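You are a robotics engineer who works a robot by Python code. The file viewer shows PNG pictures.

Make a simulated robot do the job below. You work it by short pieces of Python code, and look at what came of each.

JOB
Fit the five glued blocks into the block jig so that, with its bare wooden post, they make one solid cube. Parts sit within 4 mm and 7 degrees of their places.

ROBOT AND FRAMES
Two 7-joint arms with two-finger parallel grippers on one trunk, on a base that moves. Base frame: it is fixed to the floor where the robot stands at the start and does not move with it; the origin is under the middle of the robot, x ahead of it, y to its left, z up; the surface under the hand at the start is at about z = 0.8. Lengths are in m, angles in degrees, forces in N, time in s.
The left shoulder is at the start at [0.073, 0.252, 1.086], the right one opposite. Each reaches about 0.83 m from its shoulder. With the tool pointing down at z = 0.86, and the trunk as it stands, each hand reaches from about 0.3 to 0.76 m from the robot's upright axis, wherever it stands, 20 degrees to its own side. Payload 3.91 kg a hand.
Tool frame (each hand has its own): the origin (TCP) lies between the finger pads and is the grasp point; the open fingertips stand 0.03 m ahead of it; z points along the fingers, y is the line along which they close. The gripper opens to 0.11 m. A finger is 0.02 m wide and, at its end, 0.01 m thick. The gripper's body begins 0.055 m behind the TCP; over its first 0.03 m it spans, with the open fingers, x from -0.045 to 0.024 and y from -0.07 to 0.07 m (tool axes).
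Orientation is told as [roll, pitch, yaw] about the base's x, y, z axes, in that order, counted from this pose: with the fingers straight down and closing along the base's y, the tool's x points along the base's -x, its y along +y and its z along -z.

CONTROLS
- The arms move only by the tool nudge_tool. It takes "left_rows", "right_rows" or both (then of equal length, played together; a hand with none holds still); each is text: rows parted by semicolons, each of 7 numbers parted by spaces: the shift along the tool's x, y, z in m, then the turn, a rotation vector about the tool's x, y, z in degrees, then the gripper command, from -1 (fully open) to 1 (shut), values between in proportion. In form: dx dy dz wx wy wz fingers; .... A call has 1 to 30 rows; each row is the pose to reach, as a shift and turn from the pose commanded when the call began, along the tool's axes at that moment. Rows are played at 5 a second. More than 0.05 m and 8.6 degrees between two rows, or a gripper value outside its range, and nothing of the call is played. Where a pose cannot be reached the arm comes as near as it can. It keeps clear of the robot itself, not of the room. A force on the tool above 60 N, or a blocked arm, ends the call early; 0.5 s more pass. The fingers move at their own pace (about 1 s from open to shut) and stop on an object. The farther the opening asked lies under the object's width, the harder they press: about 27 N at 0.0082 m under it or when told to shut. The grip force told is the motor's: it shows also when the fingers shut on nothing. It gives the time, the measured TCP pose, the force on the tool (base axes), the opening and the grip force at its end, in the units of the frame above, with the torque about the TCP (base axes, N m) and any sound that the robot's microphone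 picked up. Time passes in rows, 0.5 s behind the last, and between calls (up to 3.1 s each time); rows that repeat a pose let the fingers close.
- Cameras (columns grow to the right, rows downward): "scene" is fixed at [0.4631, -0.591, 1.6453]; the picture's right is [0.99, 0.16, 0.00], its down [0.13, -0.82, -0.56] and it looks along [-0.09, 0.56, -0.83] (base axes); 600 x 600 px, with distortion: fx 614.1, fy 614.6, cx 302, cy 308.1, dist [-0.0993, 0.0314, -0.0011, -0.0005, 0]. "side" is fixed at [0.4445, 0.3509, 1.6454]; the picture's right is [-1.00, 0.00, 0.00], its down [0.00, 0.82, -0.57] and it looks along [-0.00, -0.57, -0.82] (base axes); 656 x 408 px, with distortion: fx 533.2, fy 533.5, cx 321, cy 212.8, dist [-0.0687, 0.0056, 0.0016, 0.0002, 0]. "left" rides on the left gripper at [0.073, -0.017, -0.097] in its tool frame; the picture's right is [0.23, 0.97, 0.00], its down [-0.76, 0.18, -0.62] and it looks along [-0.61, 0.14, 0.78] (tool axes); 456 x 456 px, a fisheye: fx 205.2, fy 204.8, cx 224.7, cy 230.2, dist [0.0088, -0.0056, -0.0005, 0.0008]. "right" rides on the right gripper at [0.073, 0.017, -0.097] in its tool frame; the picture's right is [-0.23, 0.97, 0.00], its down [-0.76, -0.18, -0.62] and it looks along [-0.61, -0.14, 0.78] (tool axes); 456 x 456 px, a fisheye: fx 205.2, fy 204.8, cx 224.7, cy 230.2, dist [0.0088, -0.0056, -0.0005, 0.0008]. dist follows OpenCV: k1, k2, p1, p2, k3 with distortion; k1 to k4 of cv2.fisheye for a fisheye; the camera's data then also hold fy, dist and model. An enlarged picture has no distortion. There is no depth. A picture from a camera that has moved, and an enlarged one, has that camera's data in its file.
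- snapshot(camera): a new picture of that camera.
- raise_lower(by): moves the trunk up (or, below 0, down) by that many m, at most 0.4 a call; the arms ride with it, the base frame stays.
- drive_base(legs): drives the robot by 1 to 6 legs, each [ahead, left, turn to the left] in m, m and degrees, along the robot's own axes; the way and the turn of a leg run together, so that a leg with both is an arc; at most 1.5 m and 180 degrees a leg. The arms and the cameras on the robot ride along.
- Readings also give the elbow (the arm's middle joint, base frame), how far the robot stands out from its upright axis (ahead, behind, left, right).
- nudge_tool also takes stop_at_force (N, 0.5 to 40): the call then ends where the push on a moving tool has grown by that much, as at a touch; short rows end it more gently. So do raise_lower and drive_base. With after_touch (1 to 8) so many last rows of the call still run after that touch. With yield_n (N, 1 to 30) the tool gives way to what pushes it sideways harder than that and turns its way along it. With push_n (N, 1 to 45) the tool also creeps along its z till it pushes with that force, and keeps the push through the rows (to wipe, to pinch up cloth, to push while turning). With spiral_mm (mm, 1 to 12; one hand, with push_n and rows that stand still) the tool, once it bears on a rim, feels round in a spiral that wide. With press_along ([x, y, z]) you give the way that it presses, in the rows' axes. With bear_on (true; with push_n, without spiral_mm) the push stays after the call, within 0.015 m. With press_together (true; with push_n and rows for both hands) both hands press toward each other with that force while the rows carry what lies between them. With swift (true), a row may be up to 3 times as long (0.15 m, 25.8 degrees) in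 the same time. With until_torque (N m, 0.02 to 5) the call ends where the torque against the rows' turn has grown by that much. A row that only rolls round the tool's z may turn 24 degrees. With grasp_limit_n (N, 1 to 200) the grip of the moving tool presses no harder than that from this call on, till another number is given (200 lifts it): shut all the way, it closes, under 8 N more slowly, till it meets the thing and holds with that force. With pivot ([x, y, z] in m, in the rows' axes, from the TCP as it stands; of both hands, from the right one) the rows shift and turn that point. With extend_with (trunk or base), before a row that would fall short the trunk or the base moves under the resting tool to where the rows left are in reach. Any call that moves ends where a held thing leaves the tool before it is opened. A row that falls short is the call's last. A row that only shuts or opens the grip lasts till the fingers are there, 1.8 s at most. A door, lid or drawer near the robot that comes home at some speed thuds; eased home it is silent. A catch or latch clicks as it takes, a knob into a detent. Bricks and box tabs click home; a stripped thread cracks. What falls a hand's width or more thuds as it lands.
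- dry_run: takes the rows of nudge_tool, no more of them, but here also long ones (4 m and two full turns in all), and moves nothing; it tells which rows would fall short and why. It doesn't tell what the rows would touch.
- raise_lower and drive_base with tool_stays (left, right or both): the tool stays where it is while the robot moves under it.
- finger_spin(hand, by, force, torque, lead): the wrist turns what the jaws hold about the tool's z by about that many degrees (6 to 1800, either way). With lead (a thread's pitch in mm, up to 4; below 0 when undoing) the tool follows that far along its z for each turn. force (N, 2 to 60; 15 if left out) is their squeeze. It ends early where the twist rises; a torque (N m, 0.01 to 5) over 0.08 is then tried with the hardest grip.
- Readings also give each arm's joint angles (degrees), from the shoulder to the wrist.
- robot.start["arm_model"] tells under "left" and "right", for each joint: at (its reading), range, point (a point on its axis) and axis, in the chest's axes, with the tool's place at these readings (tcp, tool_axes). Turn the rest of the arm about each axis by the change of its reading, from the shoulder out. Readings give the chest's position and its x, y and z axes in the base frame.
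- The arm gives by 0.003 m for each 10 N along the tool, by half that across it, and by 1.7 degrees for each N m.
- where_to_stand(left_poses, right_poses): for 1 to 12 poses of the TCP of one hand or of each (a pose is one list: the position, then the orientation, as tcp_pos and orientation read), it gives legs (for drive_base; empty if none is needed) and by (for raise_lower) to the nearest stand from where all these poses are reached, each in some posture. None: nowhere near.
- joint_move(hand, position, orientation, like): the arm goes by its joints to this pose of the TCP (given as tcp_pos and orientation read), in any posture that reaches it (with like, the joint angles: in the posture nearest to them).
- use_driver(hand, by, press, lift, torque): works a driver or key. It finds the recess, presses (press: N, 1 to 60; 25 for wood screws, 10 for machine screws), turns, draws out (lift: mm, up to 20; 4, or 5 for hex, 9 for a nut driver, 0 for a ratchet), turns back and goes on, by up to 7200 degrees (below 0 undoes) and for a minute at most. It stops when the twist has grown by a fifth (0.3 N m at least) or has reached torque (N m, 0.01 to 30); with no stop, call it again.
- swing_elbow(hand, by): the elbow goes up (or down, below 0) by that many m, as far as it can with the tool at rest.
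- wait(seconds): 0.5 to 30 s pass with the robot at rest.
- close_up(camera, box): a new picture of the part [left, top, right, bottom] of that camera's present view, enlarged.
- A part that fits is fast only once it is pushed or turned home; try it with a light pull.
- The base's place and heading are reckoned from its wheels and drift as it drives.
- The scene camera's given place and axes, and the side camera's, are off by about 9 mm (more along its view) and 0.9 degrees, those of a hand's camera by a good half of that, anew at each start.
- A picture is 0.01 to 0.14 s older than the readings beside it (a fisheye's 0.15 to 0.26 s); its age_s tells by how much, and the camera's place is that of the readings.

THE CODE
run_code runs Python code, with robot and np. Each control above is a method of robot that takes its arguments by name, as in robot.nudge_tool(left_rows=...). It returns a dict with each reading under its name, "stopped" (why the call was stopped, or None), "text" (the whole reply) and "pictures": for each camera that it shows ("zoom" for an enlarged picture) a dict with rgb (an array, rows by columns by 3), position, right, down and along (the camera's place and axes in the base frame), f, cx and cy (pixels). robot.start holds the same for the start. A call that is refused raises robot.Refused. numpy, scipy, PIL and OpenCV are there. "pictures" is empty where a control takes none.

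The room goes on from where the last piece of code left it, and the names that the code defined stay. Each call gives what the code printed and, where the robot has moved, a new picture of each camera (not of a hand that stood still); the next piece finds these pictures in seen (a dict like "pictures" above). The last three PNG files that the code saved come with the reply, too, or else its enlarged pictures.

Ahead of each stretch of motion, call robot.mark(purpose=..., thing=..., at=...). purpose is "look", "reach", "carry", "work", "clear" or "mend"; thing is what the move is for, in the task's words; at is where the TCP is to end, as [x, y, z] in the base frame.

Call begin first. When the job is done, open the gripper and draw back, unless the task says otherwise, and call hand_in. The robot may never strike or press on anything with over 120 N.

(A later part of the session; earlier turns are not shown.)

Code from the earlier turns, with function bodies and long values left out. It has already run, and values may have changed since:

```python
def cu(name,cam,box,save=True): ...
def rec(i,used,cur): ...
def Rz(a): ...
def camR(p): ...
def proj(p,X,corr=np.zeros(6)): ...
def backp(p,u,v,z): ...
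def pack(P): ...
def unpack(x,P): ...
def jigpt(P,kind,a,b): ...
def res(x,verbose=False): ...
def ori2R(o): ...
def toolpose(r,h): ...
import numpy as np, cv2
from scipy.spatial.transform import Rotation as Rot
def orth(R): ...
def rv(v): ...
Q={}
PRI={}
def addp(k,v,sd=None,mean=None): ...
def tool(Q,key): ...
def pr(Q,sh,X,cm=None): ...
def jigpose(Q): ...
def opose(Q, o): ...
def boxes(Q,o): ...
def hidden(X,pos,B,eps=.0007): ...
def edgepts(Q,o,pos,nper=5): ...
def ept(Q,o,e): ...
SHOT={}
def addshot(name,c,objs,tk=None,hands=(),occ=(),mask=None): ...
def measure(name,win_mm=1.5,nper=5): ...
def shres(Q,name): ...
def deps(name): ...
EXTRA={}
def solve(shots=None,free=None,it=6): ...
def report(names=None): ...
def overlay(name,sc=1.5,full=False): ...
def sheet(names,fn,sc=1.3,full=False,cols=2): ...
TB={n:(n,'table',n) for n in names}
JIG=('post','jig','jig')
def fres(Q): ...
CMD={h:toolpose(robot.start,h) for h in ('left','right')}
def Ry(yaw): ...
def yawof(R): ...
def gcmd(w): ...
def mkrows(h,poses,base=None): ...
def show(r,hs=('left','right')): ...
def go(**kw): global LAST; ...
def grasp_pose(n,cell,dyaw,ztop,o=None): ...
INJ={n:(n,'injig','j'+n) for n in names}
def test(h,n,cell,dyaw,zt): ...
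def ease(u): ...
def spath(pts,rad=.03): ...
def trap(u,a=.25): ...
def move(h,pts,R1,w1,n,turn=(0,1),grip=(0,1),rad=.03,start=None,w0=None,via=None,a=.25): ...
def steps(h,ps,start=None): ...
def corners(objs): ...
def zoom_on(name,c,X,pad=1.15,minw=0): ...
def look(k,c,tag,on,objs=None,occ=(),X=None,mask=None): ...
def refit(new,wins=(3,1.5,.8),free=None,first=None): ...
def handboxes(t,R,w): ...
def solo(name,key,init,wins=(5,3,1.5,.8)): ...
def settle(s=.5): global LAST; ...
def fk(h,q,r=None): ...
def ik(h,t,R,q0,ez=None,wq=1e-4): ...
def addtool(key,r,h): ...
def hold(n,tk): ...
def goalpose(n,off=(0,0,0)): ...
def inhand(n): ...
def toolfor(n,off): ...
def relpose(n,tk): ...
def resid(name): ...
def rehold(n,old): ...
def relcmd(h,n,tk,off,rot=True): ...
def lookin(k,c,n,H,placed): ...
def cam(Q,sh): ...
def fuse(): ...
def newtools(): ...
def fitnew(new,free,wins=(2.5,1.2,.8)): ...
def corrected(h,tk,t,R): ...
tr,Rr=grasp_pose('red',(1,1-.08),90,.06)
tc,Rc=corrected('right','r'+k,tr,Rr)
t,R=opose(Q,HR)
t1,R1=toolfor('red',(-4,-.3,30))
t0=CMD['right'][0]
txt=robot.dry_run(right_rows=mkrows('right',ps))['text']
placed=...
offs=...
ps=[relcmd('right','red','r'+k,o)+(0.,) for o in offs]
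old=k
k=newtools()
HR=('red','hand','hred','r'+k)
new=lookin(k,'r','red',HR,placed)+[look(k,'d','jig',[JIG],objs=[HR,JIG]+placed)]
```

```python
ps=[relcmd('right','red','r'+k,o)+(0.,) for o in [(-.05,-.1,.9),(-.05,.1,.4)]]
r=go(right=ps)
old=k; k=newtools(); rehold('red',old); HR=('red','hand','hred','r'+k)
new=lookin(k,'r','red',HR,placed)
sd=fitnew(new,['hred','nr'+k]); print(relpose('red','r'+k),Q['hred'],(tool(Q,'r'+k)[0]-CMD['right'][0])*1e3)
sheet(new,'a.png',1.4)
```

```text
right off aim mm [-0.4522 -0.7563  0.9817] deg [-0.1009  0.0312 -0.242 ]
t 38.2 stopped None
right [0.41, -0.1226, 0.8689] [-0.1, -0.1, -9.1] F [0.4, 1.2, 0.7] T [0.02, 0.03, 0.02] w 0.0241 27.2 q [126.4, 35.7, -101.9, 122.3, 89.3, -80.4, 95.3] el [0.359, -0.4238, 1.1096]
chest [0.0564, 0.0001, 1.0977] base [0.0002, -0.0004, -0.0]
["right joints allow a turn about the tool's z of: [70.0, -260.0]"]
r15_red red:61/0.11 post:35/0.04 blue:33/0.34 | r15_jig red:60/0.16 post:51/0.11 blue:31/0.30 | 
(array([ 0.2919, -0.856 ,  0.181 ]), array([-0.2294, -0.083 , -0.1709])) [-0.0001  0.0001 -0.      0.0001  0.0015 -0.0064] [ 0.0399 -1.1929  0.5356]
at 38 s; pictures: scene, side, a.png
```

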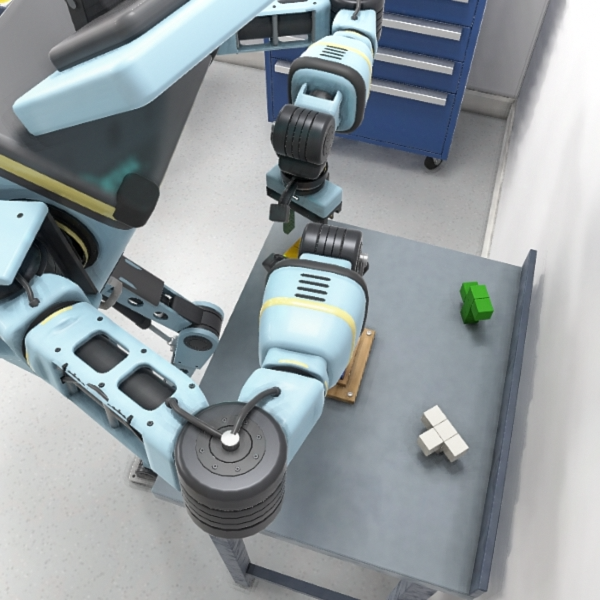

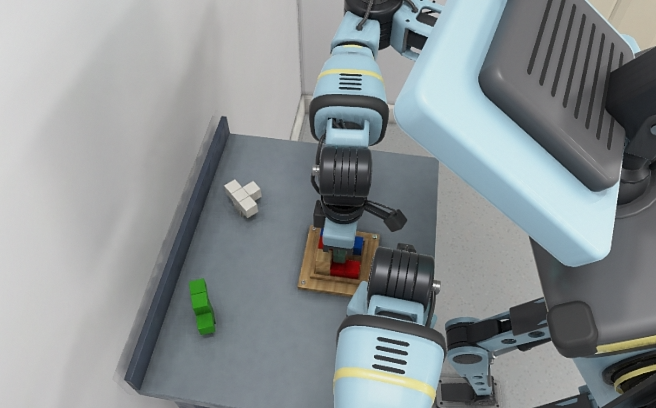

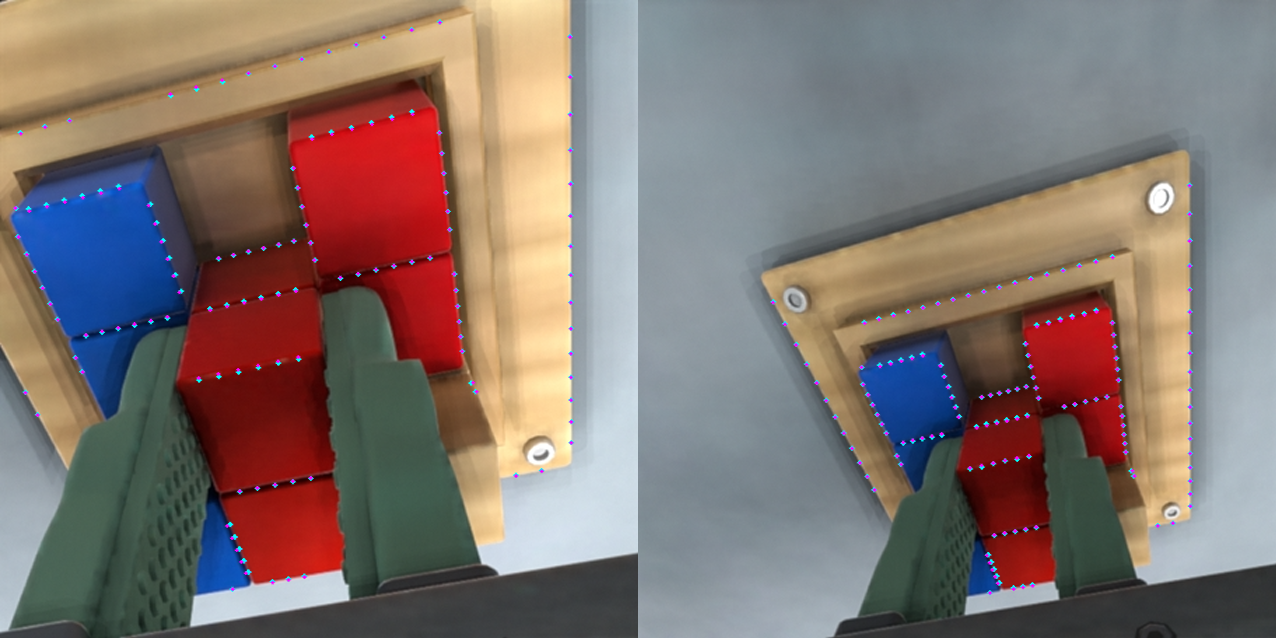

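```python
def reseat(n,old):
    """earlier pictures keep their own pose of a placed block"""
    key='j'+n+old; Q[key]=Q['j'+n].copy(); PRI[key]=PRI['j'+n]
    for sh in SHOT.values():
        f=lambda o:(o[0],o[1],key) if o[1]=='injig' and o[2]=='j'+n else o
        sh['objs']=[f(o) for o in sh['objs']]; sh['occ']=[f(o) for o in sh['occ']]; sh['meas']=[(f(m[0]),)+tuple(m[1:]) for m in sh['meas']]
    EXTRA['link'+key]=({key,'j'+n},lambda Q:(Q[key]-Q['j'+n])/np.array([.001,.001,.001,.01,.01,.015]))
settle()
for n in new: del SHOT[n]
reseat('blue',k)
old=k; k=newtools(); HR=('red','hand','hred','r'+k)
new=lookin(k,'r','red',HR,placed)+[look(k,'d','jig',[JIG],objs=[HR,JIG]+placed)]
sd=fitnew(new,['hred','nr'+k,'jblue']); print(relpose('red','r'+k),Q['hred'],(tool(Q,'r'+k)[0]-CMD['right'][0])*1e3,Q['jblue'])
sheet(new[:2],'a.png',2)
```

```text
t 38.7 stopped None
left [0.3489, 0.06, 0.8919] [0.1, 0.1, 61.3] F [0.7, 0.2, 1.0] T [0.02, 0.0, 0.02] w 0.0496 0.0 q [121.0, 25.2, -91.4, 127.6, -90.4, 88.8, -16.3] el [0.3871, 0.3666, 1.0882]
right [0.41, -0.1225, 0.8689] [0.0, -0.2, -9.1] F [-0.8, -0.4, 0.9] T [0.02, 0.03, 0.0] w 0.0241 26.7 q [126.4, 35.7, -101.9, 122.3, 89.3, -80.3, 95.3] el [0.359, -0.4238, 1.1096]
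chest [0.0564, 0.0001, 1.0977] base [0.0002, -0.0004, -0.0]
r16_red red:66/0.14 post:30/0.05 blue:30/0.23 | r16_jig red:66/0.21 post:50/0.08 blue:31/0.18 | d16_jig red:15/0.47 post:47/0.11 blue:6/0.05 | 
(array([ 0.0067, -0.0556,  0.4129]), array([-0.045 , -0.1451, -0.0885])) [-0.      0.0001 -0.     -0.0007  0.001  -0.0072] [-0.1481 -0.5185  0.71  ] [ 0.0007 -0.0008  0.     -0.      0.      0.0041]
at 39 s; pictures: scene, side, a.png
```

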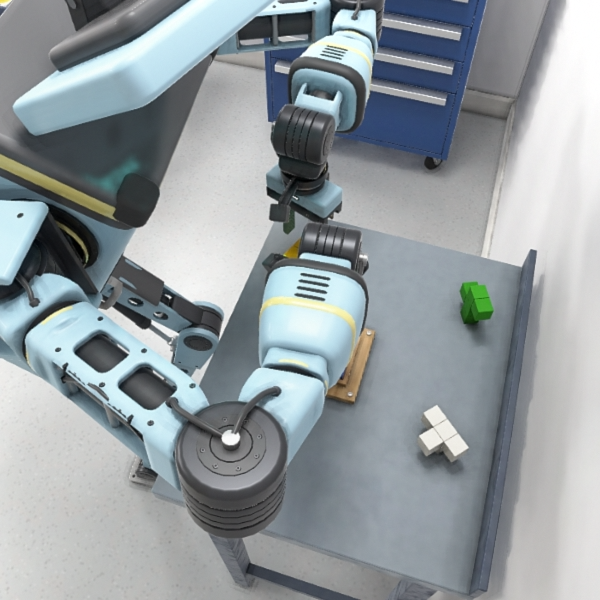

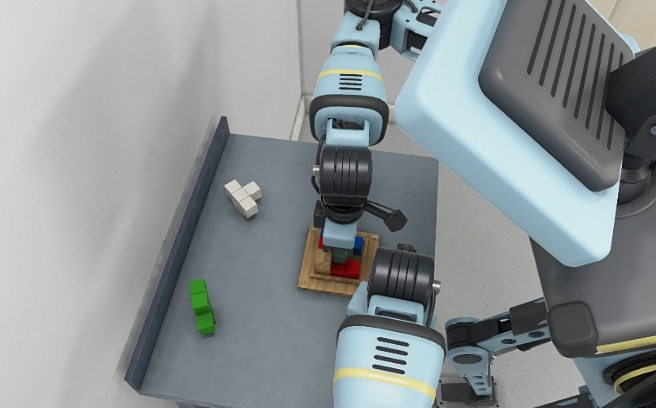

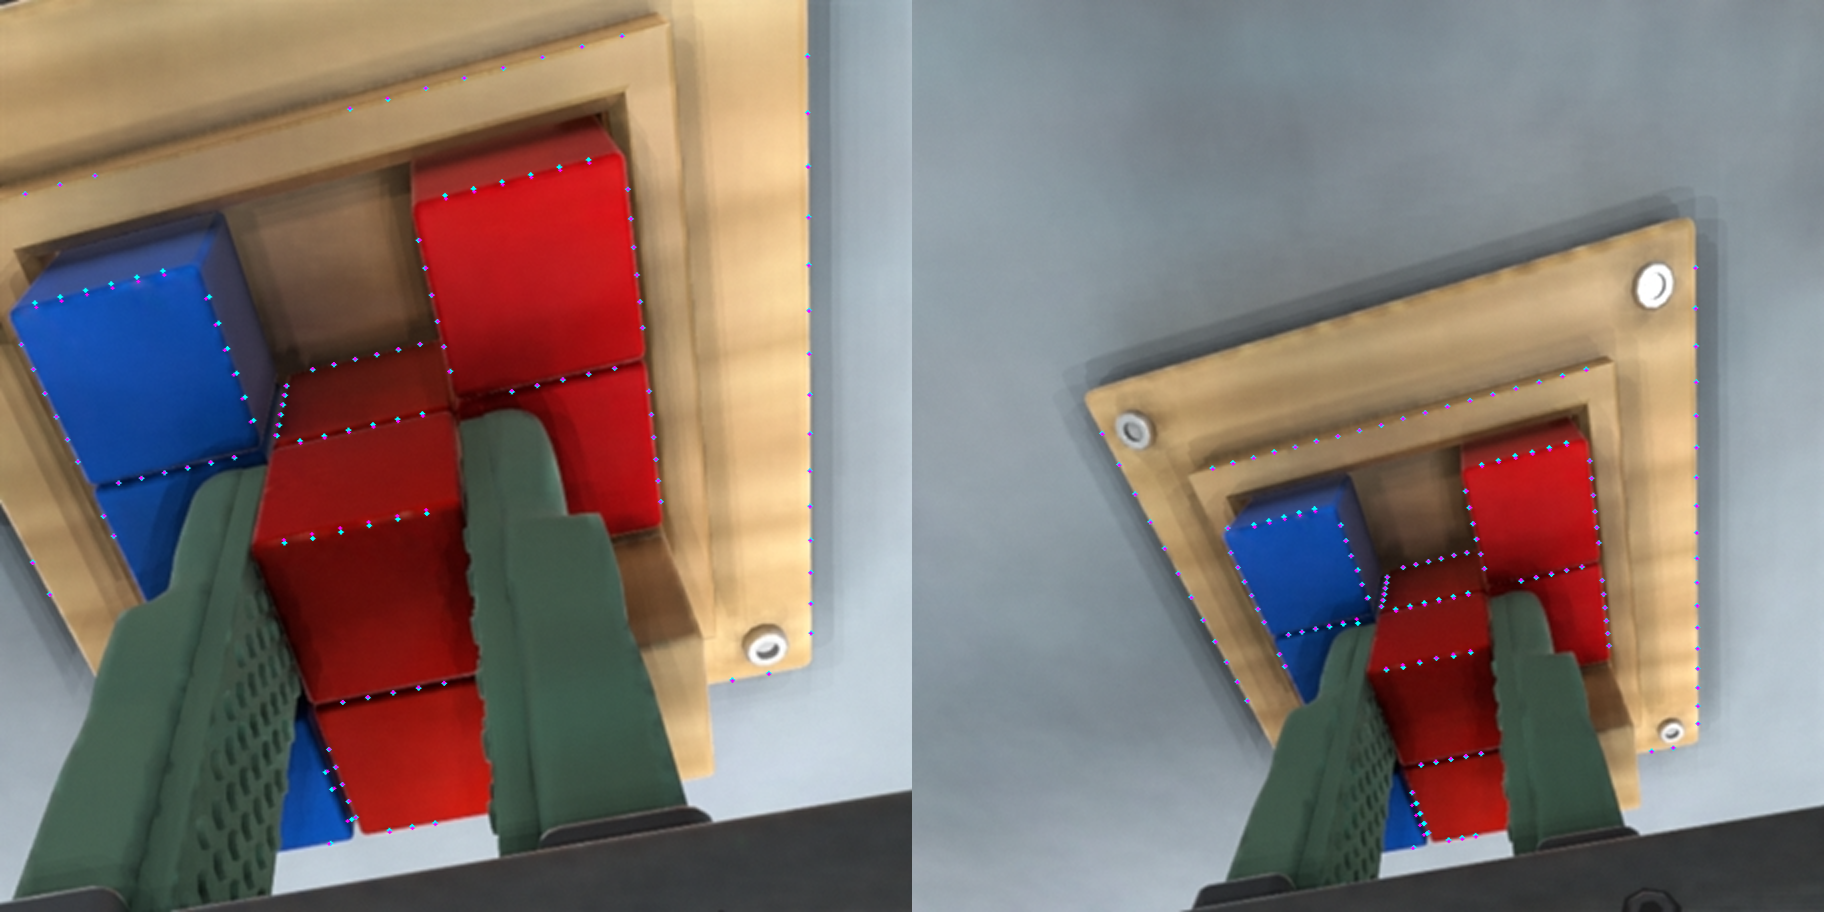

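```python
t0,Rc=CMD['right']
robot.mark(purpose='clear',thing='red block',at=(t0+[0,0,.05]).tolist())
ps=[(t0,Rc,.036)]+move('right',[t0+[0,0,.05]],Rc,.036,4,w0=.036)
r=go(right=ps)
k=newtools(); PRI['jred']=PRI['jblue']; placed=[INJ['blue'],INJ['red']]
new=[look(k,'r','jig',[JIG],objs=[JIG]+placed),look(k,'r','red',placed,objs=[JIG]+placed),look(k,'d','jig',[JIG],objs=[JIG]+placed),look(k,'l','yellow',[TB['yellow']])]
sd=fitnew(new,['jblue','jred','nl'+k,'nr'+k]); print(Q['jblue'],Q['jred'])
sheet(new,'a.png',1.3)
```

```text
right off aim mm [ 0.6478 -0.6563  0.0817] deg [-0.0175 -0.0832  0.0582]
t 40.3 stopped None
right [0.4111, -0.1225, 0.918] [0.0, -0.2, -8.8] F [-0.2, 0.4, 0.0] T [-0.01, -0.02, -0.01] w 0.0358 0.2 q [131.7, 36.2, -98.3, 122.3, 96.4, -83.8, 93.9] el [0.3528, -0.4251, 1.137]
chest [0.0563, 0.0001, 1.0975] base [0.0002, -0.0004, -0.0]
["right joints allow a turn about the tool's z of: [80.0, -260.0]"]
r17_jig post:42/0.13 blue:43/0.10 red:64/0.13 | r17_red post:21/0.08 blue:44/0.08 red:66/0.12 | d17_jig post:62/0.11 blue:6/0.10 red:37/0.11 | l17_yellow yellow:62/0.03 | 
[ 0.0007 -0.0008  0.     -0.      0.      0.003 ] [-0.      0.0001  0.      0.      0.      0.0062]
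at 40 s; pictures: scene, right, side, a.png
```

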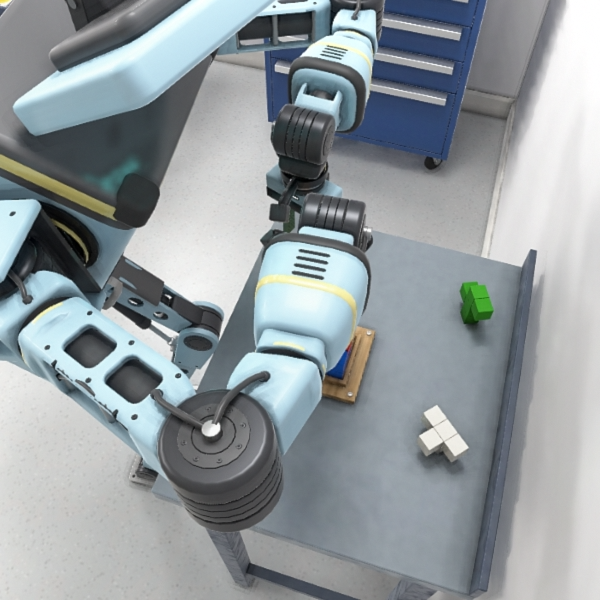

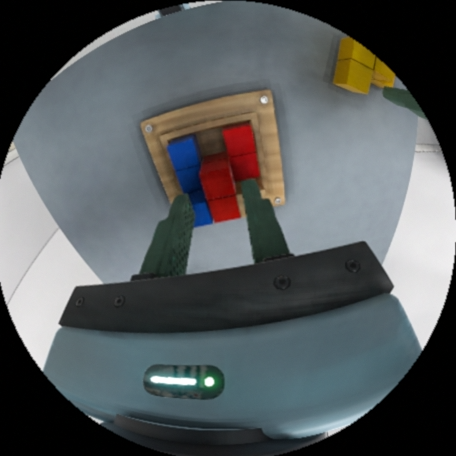

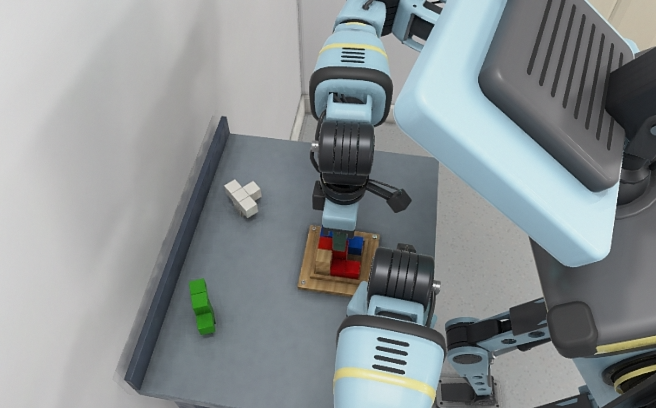

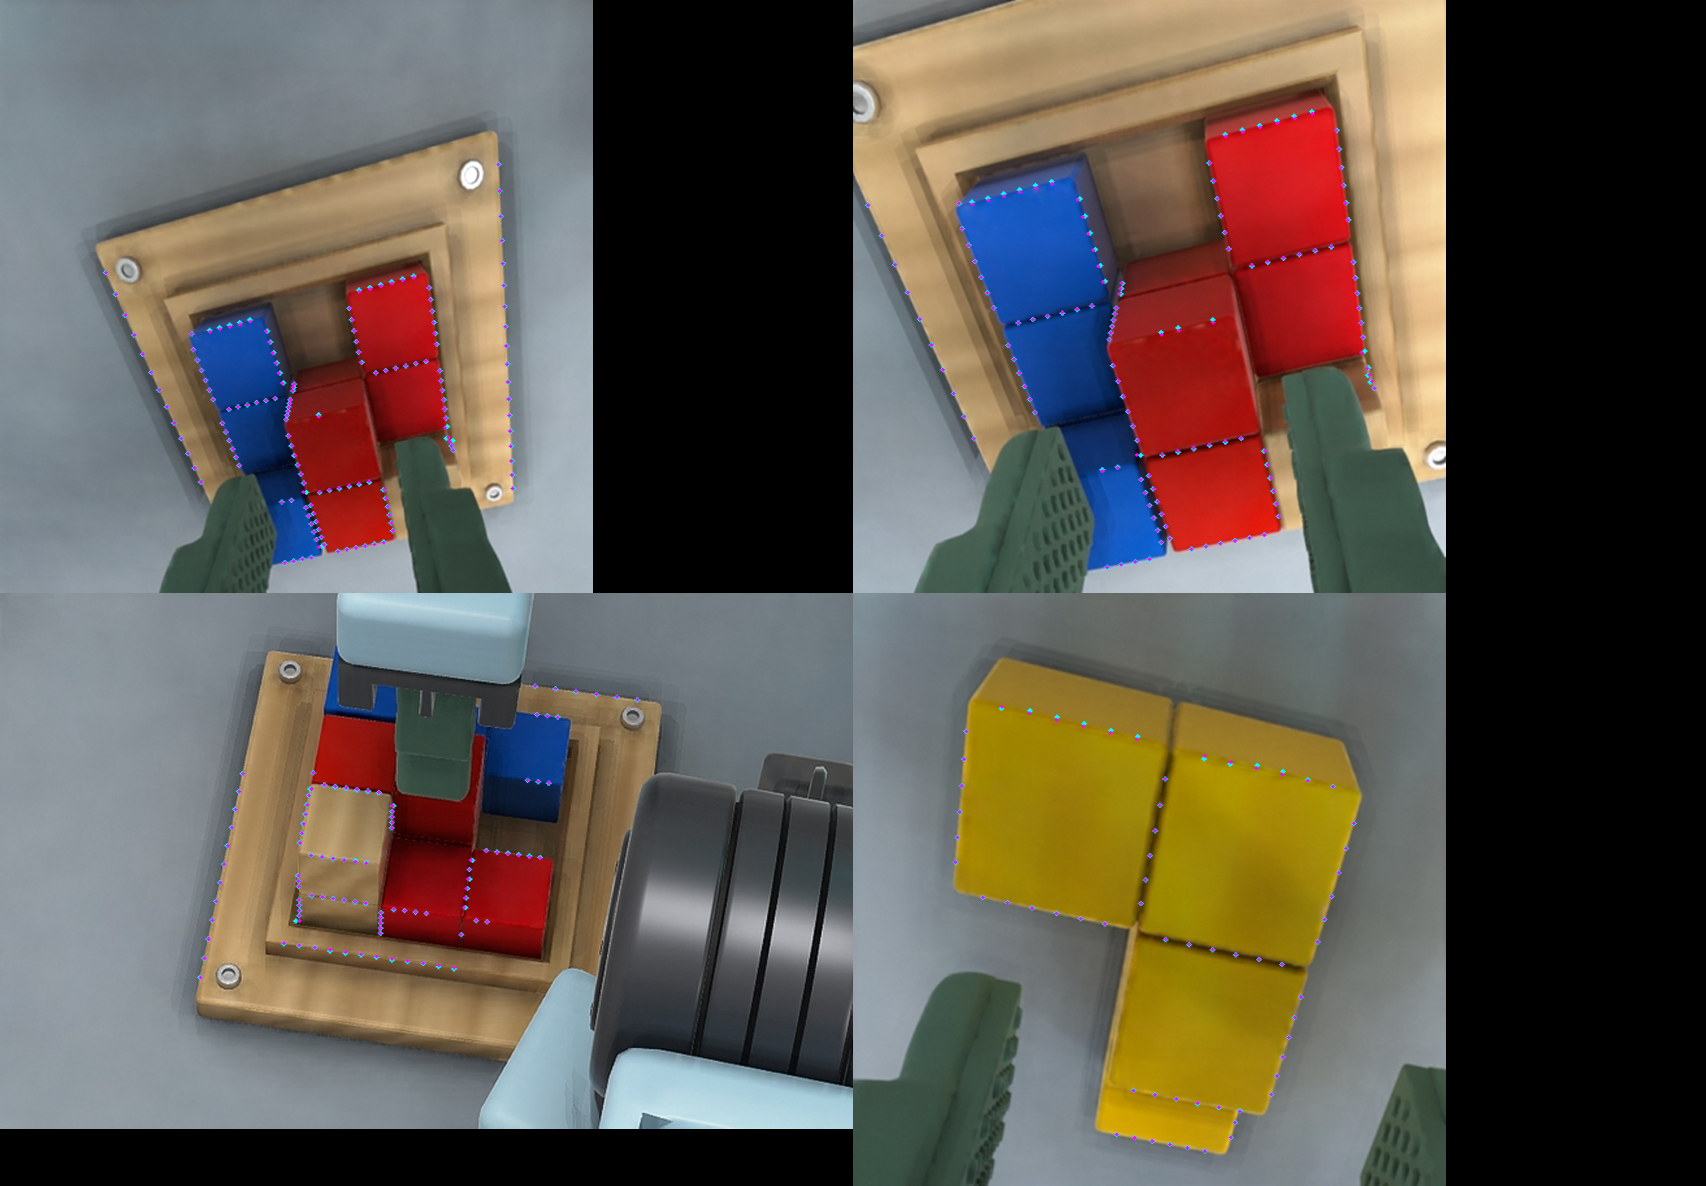

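```python
sd=solve(it=3)
twh,Rwh=grasp_pose('white',(0,0),0,.06)
ty,Ryl=grasp_pose('yellow',(0,1.08),90,.06); tc,Rc=corrected('left','l'+k,ty,Ryl); print(tc-ty)
prr=move('right',[CMD['right'][0]+[.03,-.02,.02],twh+[0,0,.075],twh+[0,0,.04]],Rwh,.1,12,turn=(0,.95))
pl=[CMD['left']+(.05,)]*4+move('left',[tc],Rc,.044,8)
print(steps('left',pl),steps('right',prr)); txt=robot.dry_run(left_rows=mkrows('left',pl),right_rows=mkrows('right',prr))['text']; print(txt)
if 'every row' in txt:
    robot.mark(purpose='reach',thing='yellow block',at=ty.tolist())
    r=go(left=pl,right=prr)
    k=newtools()
    new=[look(k,'l','yellow',[TB['yellow']]),look(k,'r','white',[TB['white']]),look(k,'s','jig',[JIG],objs=[JIG]+placed),look(k,'d','jig',[JIG],objs=[JIG]+placed)]
    sd=fitnew(new,['jblue','jred','nl'+k,'nr'+k]); print(Q['jblue'],Q['jred'])
    t,R=tool(Q,'l'+k); print('off grasp',R.T@(t-ty)*1e3,yawof(R)-yawof(Ryl))
    sheet(new,'a.png',1.3)
```

```text
[0.0004 0.0001 0.0001]
(np.float64(0.0058), np.float64(0.03)) (np.float64(0.0277), np.float64(4.89))
every row is in reach
left off aim mm [-0.9437 -1.7596 -0.3185] deg [ 0.0629 -0.029   0.0877]
right off aim mm [-1.5021 -0.9066 -0.2381] deg [ 0.2811 -0.0317  0.0504]
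t 43.1 stopped None
left [0.3491, 0.059, 0.8572] [-0.1, -0.1, 61.7] F [-0.2, 0.3, 0.1] T [0.01, 0.03, 0.0] w 0.0441 0.1 q [117.4, 24.7, -94.9, 127.1, -96.2, 87.0, -15.6] el [0.3856, 0.3631, 1.0668]
right [0.594, -0.2393, 0.8972] [0.2, -0.2, 38.6] F [0.1, 0.3, 0.0] T [0.03, 0.01, -0.03] w 0.1001 0.1 q [125.4, 37.6, -97.8, 82.3, 94.6, -85.6, 5.7] el [0.3554, -0.4321, 1.1069]
chest [0.0564, 0.0, 1.0978] base [0.0002, -0.0004, -0.0]
["left joints allow a turn about the tool's z of: [150.0, -190.0]", "right joints allow a turn about the tool's z of: [170.0, -170.0]"]
l18_yellow yellow:70/0.05 | r18_white white:91/0.03 | s18_jig post:66/0.15 blue:74/0.15 red:78/0.08 | d18_jig post:78/0.10 blue:49/0.20 red:74/0.10 | 
[ 0.0004 -0.0008  0.0001 -0.      0.0002  0.0017] [-0.0001  0.0001  0.      0.0001 -0.      0.0057]
off grasp [ 2.1788  0.2929 -0.5395] 0.252744310612087
at 43 s; pictures: scene, right, left, side, a.png
```

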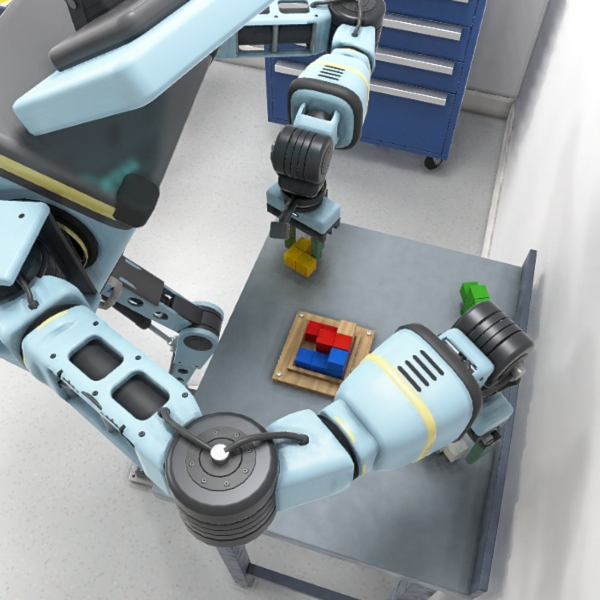

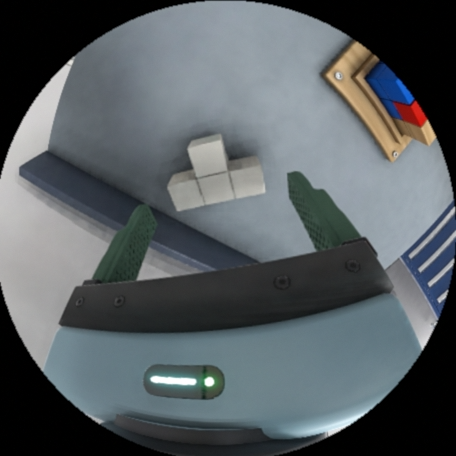

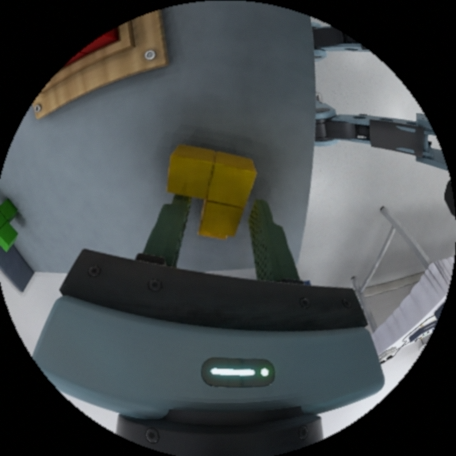

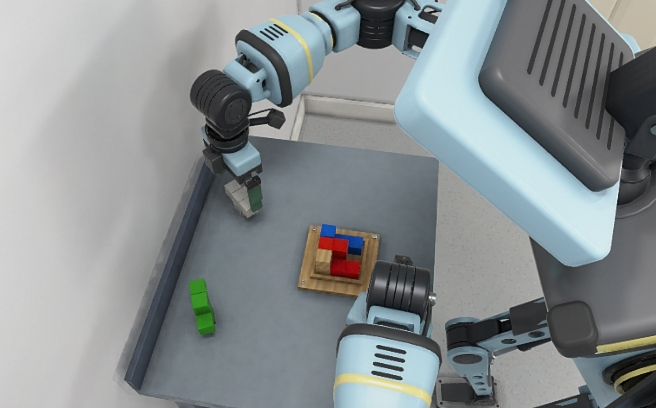

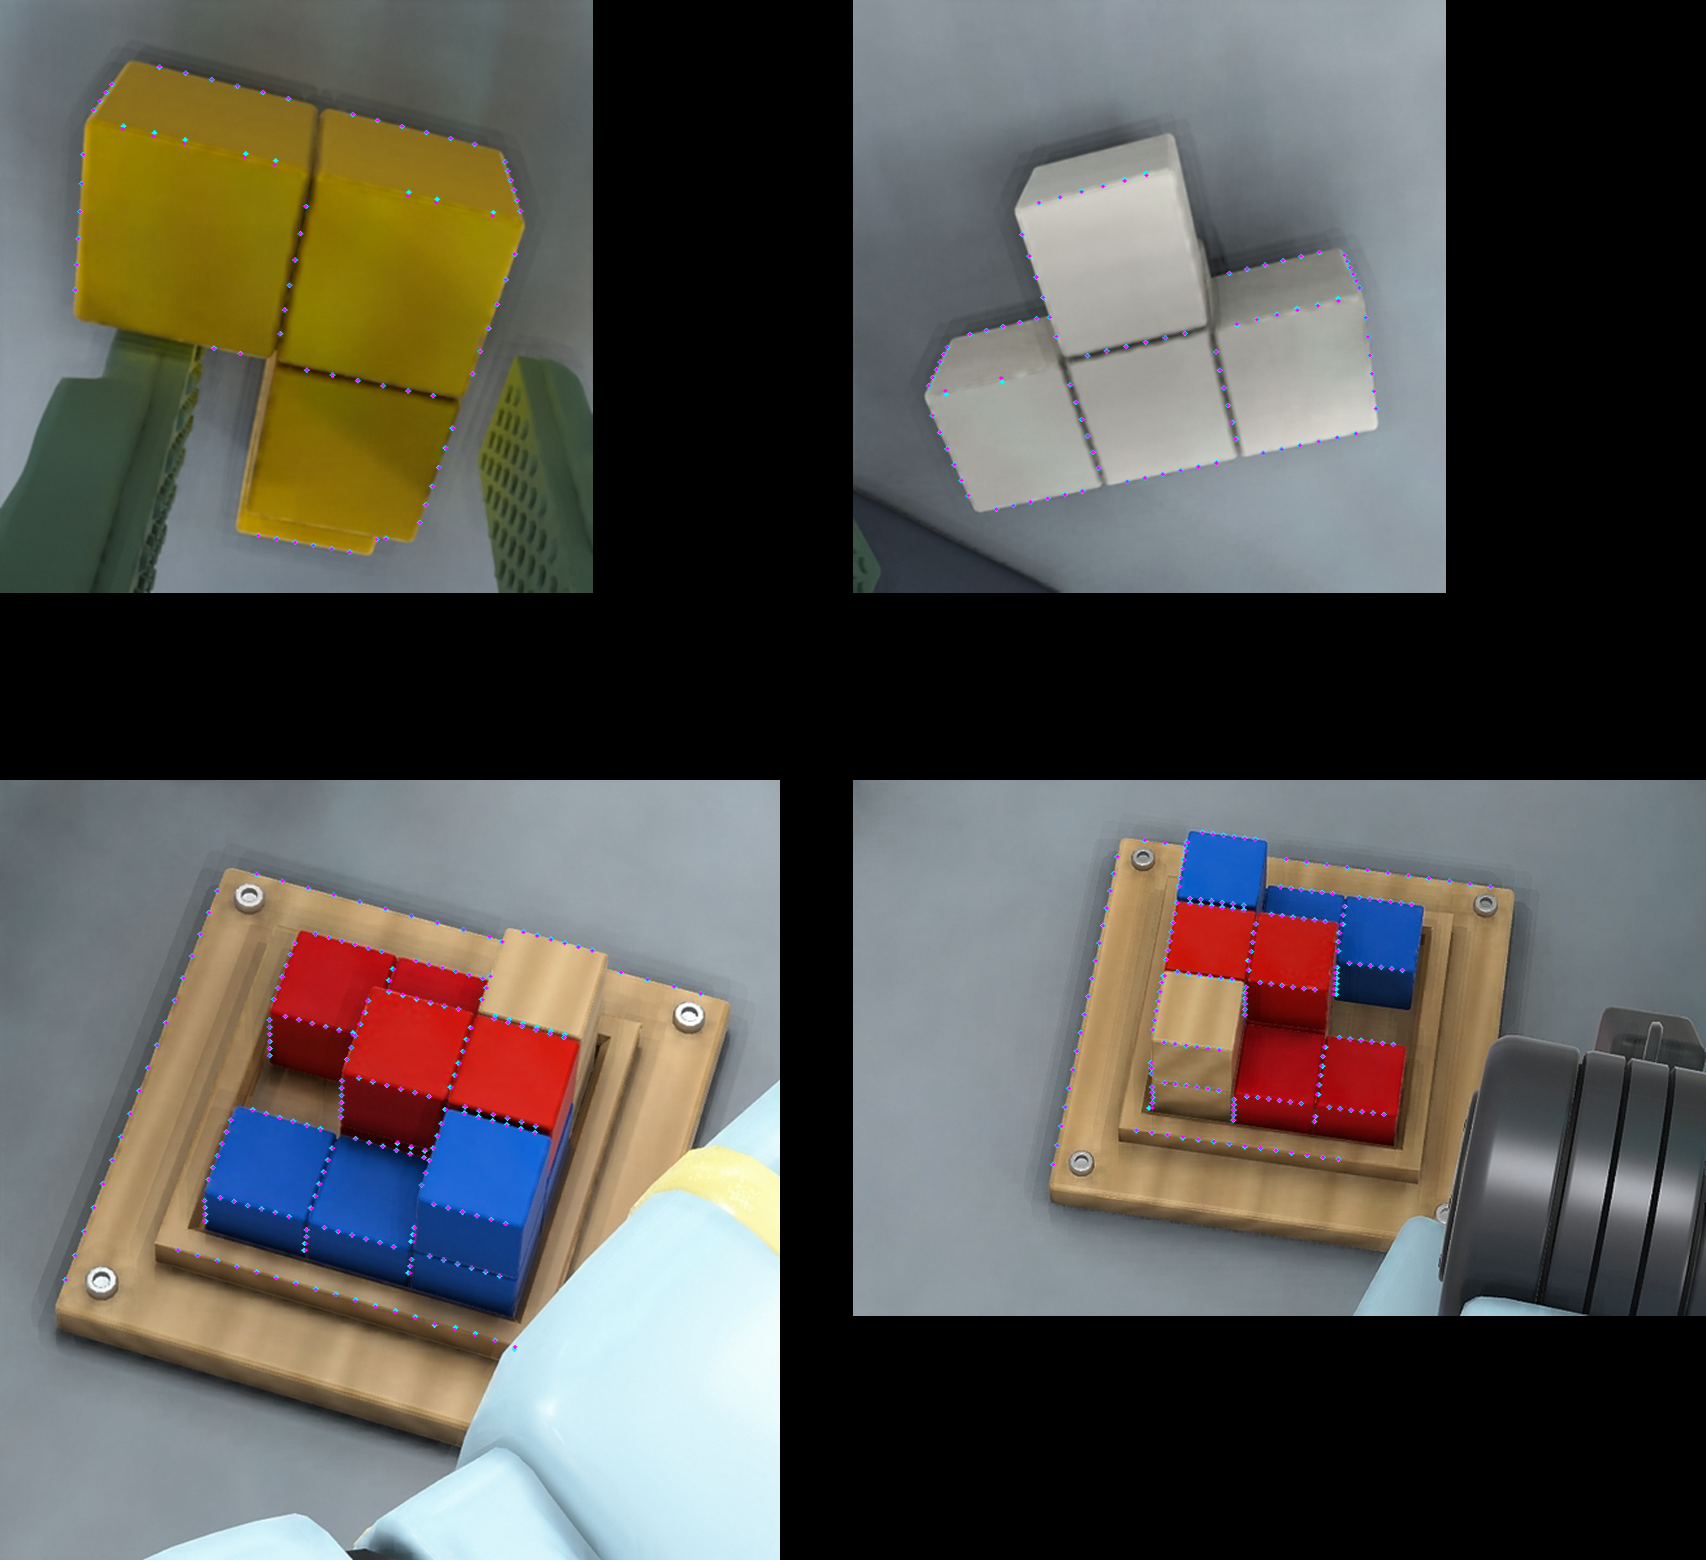

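```python
t0,Rc=CMD['left']
r=go(left=[(t0,Rc,0.)])
k=newtools(); hold('yellow','l'+k); HY=('yellow','hand','hyellow','l'+k)
new=[look(k,'l','yellow',[HY]),look(k,'s','yellow',[HY])]
sd=fitnew(new,['hyellow','nl'+k]); print(Q['hyellow'],inhand('yellow')); t,R=opose(Q,HY); print(t,Rot.from_matrix(R).as_euler('xyz',degrees=True),Q['yellow'],Q['zt'])
t1,R1=toolfor('yellow',(-3.5,-4.5,8)); t0=CMD['left'][0]
ps=move('left',[np.r_[t0[:2],.944],np.r_[t1[:2],.944],t1],R1,0.,23,turn=(.12,.8),rad=.03,a=.25,via=1); print(steps('left',ps),t1,yawof(R1))
print(np.array([np.r_[p[0],yawof(p[1])] for p in ps[-8:]]))
txt=robot.dry_run(left_rows=mkrows('left',ps))['text']; print(txt)
sheet(new,'a.png',1.3)
```

```text
left off aim mm [-0.8437 -1.6596 -0.3185] deg [ 0.0629 -0.029   0.0877]
t 43.9 stopped None
left [0.3492, 0.0591, 0.8572] [-0.1, -0.1, 61.7] F [0.0, 0.3, 0.3] T [-0.03, -0.02, -0.01] w 0.024 27.3 q [117.4, 24.8, -94.9, 127.1, -96.2, 87.0, -15.6] el [0.3856, 0.3631, 1.0668]
chest [0.0564, 0.0001, 1.0978] base [0.0002, -0.0004, -0.0]
["left joints allow a turn about the tool's z of: [150.0, -190.0]"]
l19_yellow yellow:66/0.04 | s19_yellow yellow:78/0.07 | 
[-0.0003 -0.0004  0.0005  0.0001  0.0001 -0.0032] (array([0.0252, 0.0001, 0.0602]), array([[ 0.0011, -1.    , -0.0018],
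       [-1.    , -0.0011, -0.0016],
       [ 0.0016,  0.0018, -1.    ]]))
[0.3371 0.0373 0.797 ] [  0.0657   0.0204 -28.3411] [  0.3368   0.0369 -28.545 ] [0.7974]
(np.float64(0.0189), np.float64(8.24)) [ 0.4033 -0.1511  0.9025] 171.12757211247748
[[  0.3922  -0.1068   0.944  161.0196]
 [  0.3968  -0.1251   0.9439 167.6863]
 [  0.401   -0.1419   0.94   170.8467]
 [  0.4032  -0.1505   0.9287 171.1276]
 [  0.4033  -0.1511   0.9173 171.1276]
 [  0.4033  -0.1511   0.9091 171.1276]
 [  0.4033  -0.1511   0.9042 171.1276]
 [  0.4033  -0.1511   0.9025 171.1276]]
every row is in reach
at 44 s; pictures: scene, left, side, a.png
```

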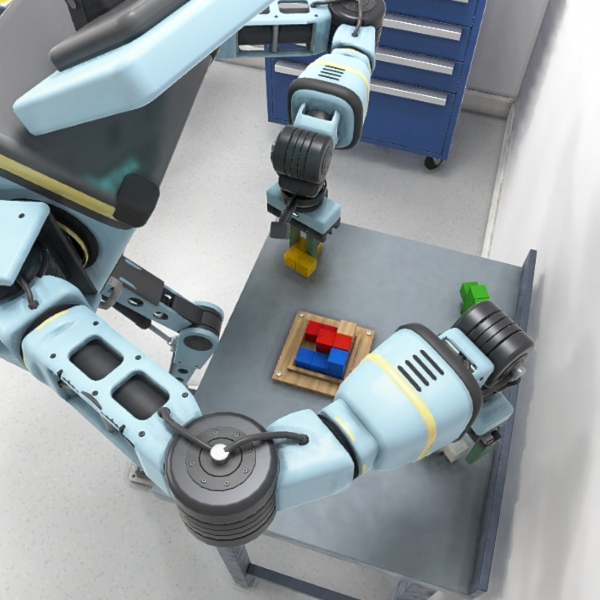

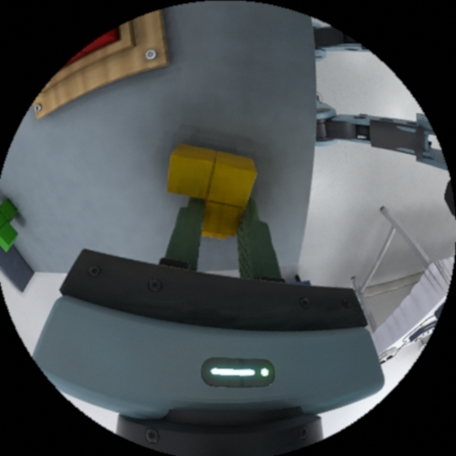

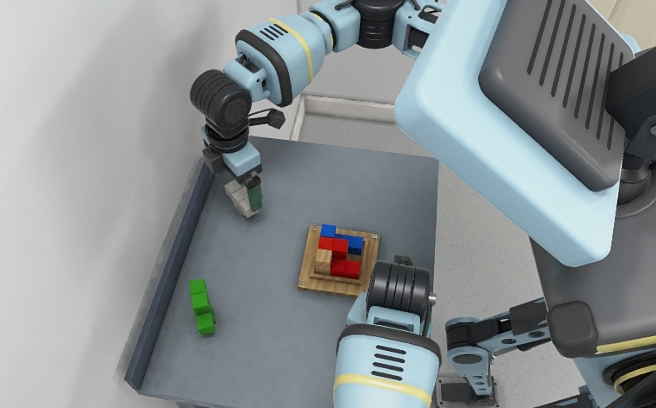

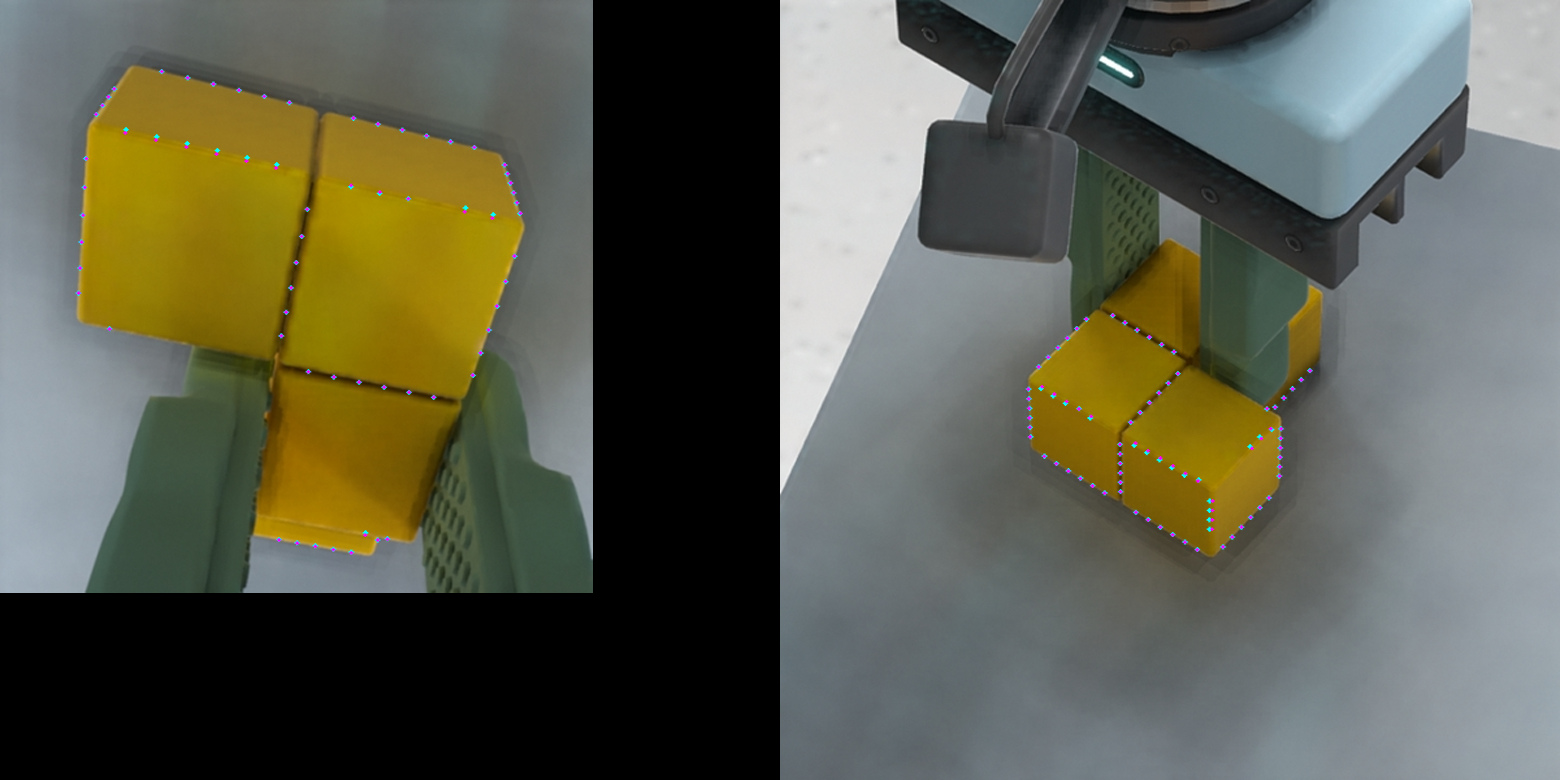

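```python
robot.mark(purpose='carry',thing='yellow block',at=toolfor('yellow',(.4,-.9,-.5))[0].tolist())
r=go(left=ps)
old=k; k=newtools(); rehold('yellow',old); HY=('yellow','hand','hyellow','l'+k)
new=lookin(k,'l','yellow',HY,placed)+[look(k,'s','jig',[JIG],objs=[HY,JIG]+placed,mask=lambda u,v:u+.8*v>690)]
sd=fitnew(new,['hyellow','nl'+k]); print(relpose('yellow','l'+k),Q['hyellow'],(tool(Q,'l'+k)[0]-CMD['left'][0])*1e3)
sheet(new,'a.png',1.4)
```

```text
left off aim mm [ 1.8566 -1.1576 -1.1088] deg [-0.192   0.0256 -0.1272]
t 48.9 stopped None
left [0.4052, -0.1523, 0.9014] [0.1, -0.1, 171.0] F [0.0, 0.0, -0.6] T [-0.01, -0.02, -0.03] w 0.0238 26.6 q [126.8, -11.7, -94.1, 82.0, -83.5, 85.6, 84.3] el [0.3914, 0.1533, 1.1143]
chest [0.0567, 0.0013, 1.0915] base [0.0002, -0.0004, -0.0]
["left joints allow a turn about the tool's z of: [250.0, -80.0]"]
l20_yellow yellow:64/0.04 post:12/0.10 blue:11/0.36 red:21/0.18 | l20_jig yellow:59/0.08 post:58/0.11 blue:13/0.37 red:33/0.13 | s20_jig yellow:16/0.01 post:27/0.15 blue:27/0.07 | 
(array([-2.159 , -5.8959,  8.4416]), array([-0.1063, -0.0257, -0.0323])) [-0.0002 -0.0004  0.0004  0.0006  0.002  -0.0032] [ 1.0096 -1.5124  0.3176]
at 49 s; pictures: scene, left, side, a.png
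```

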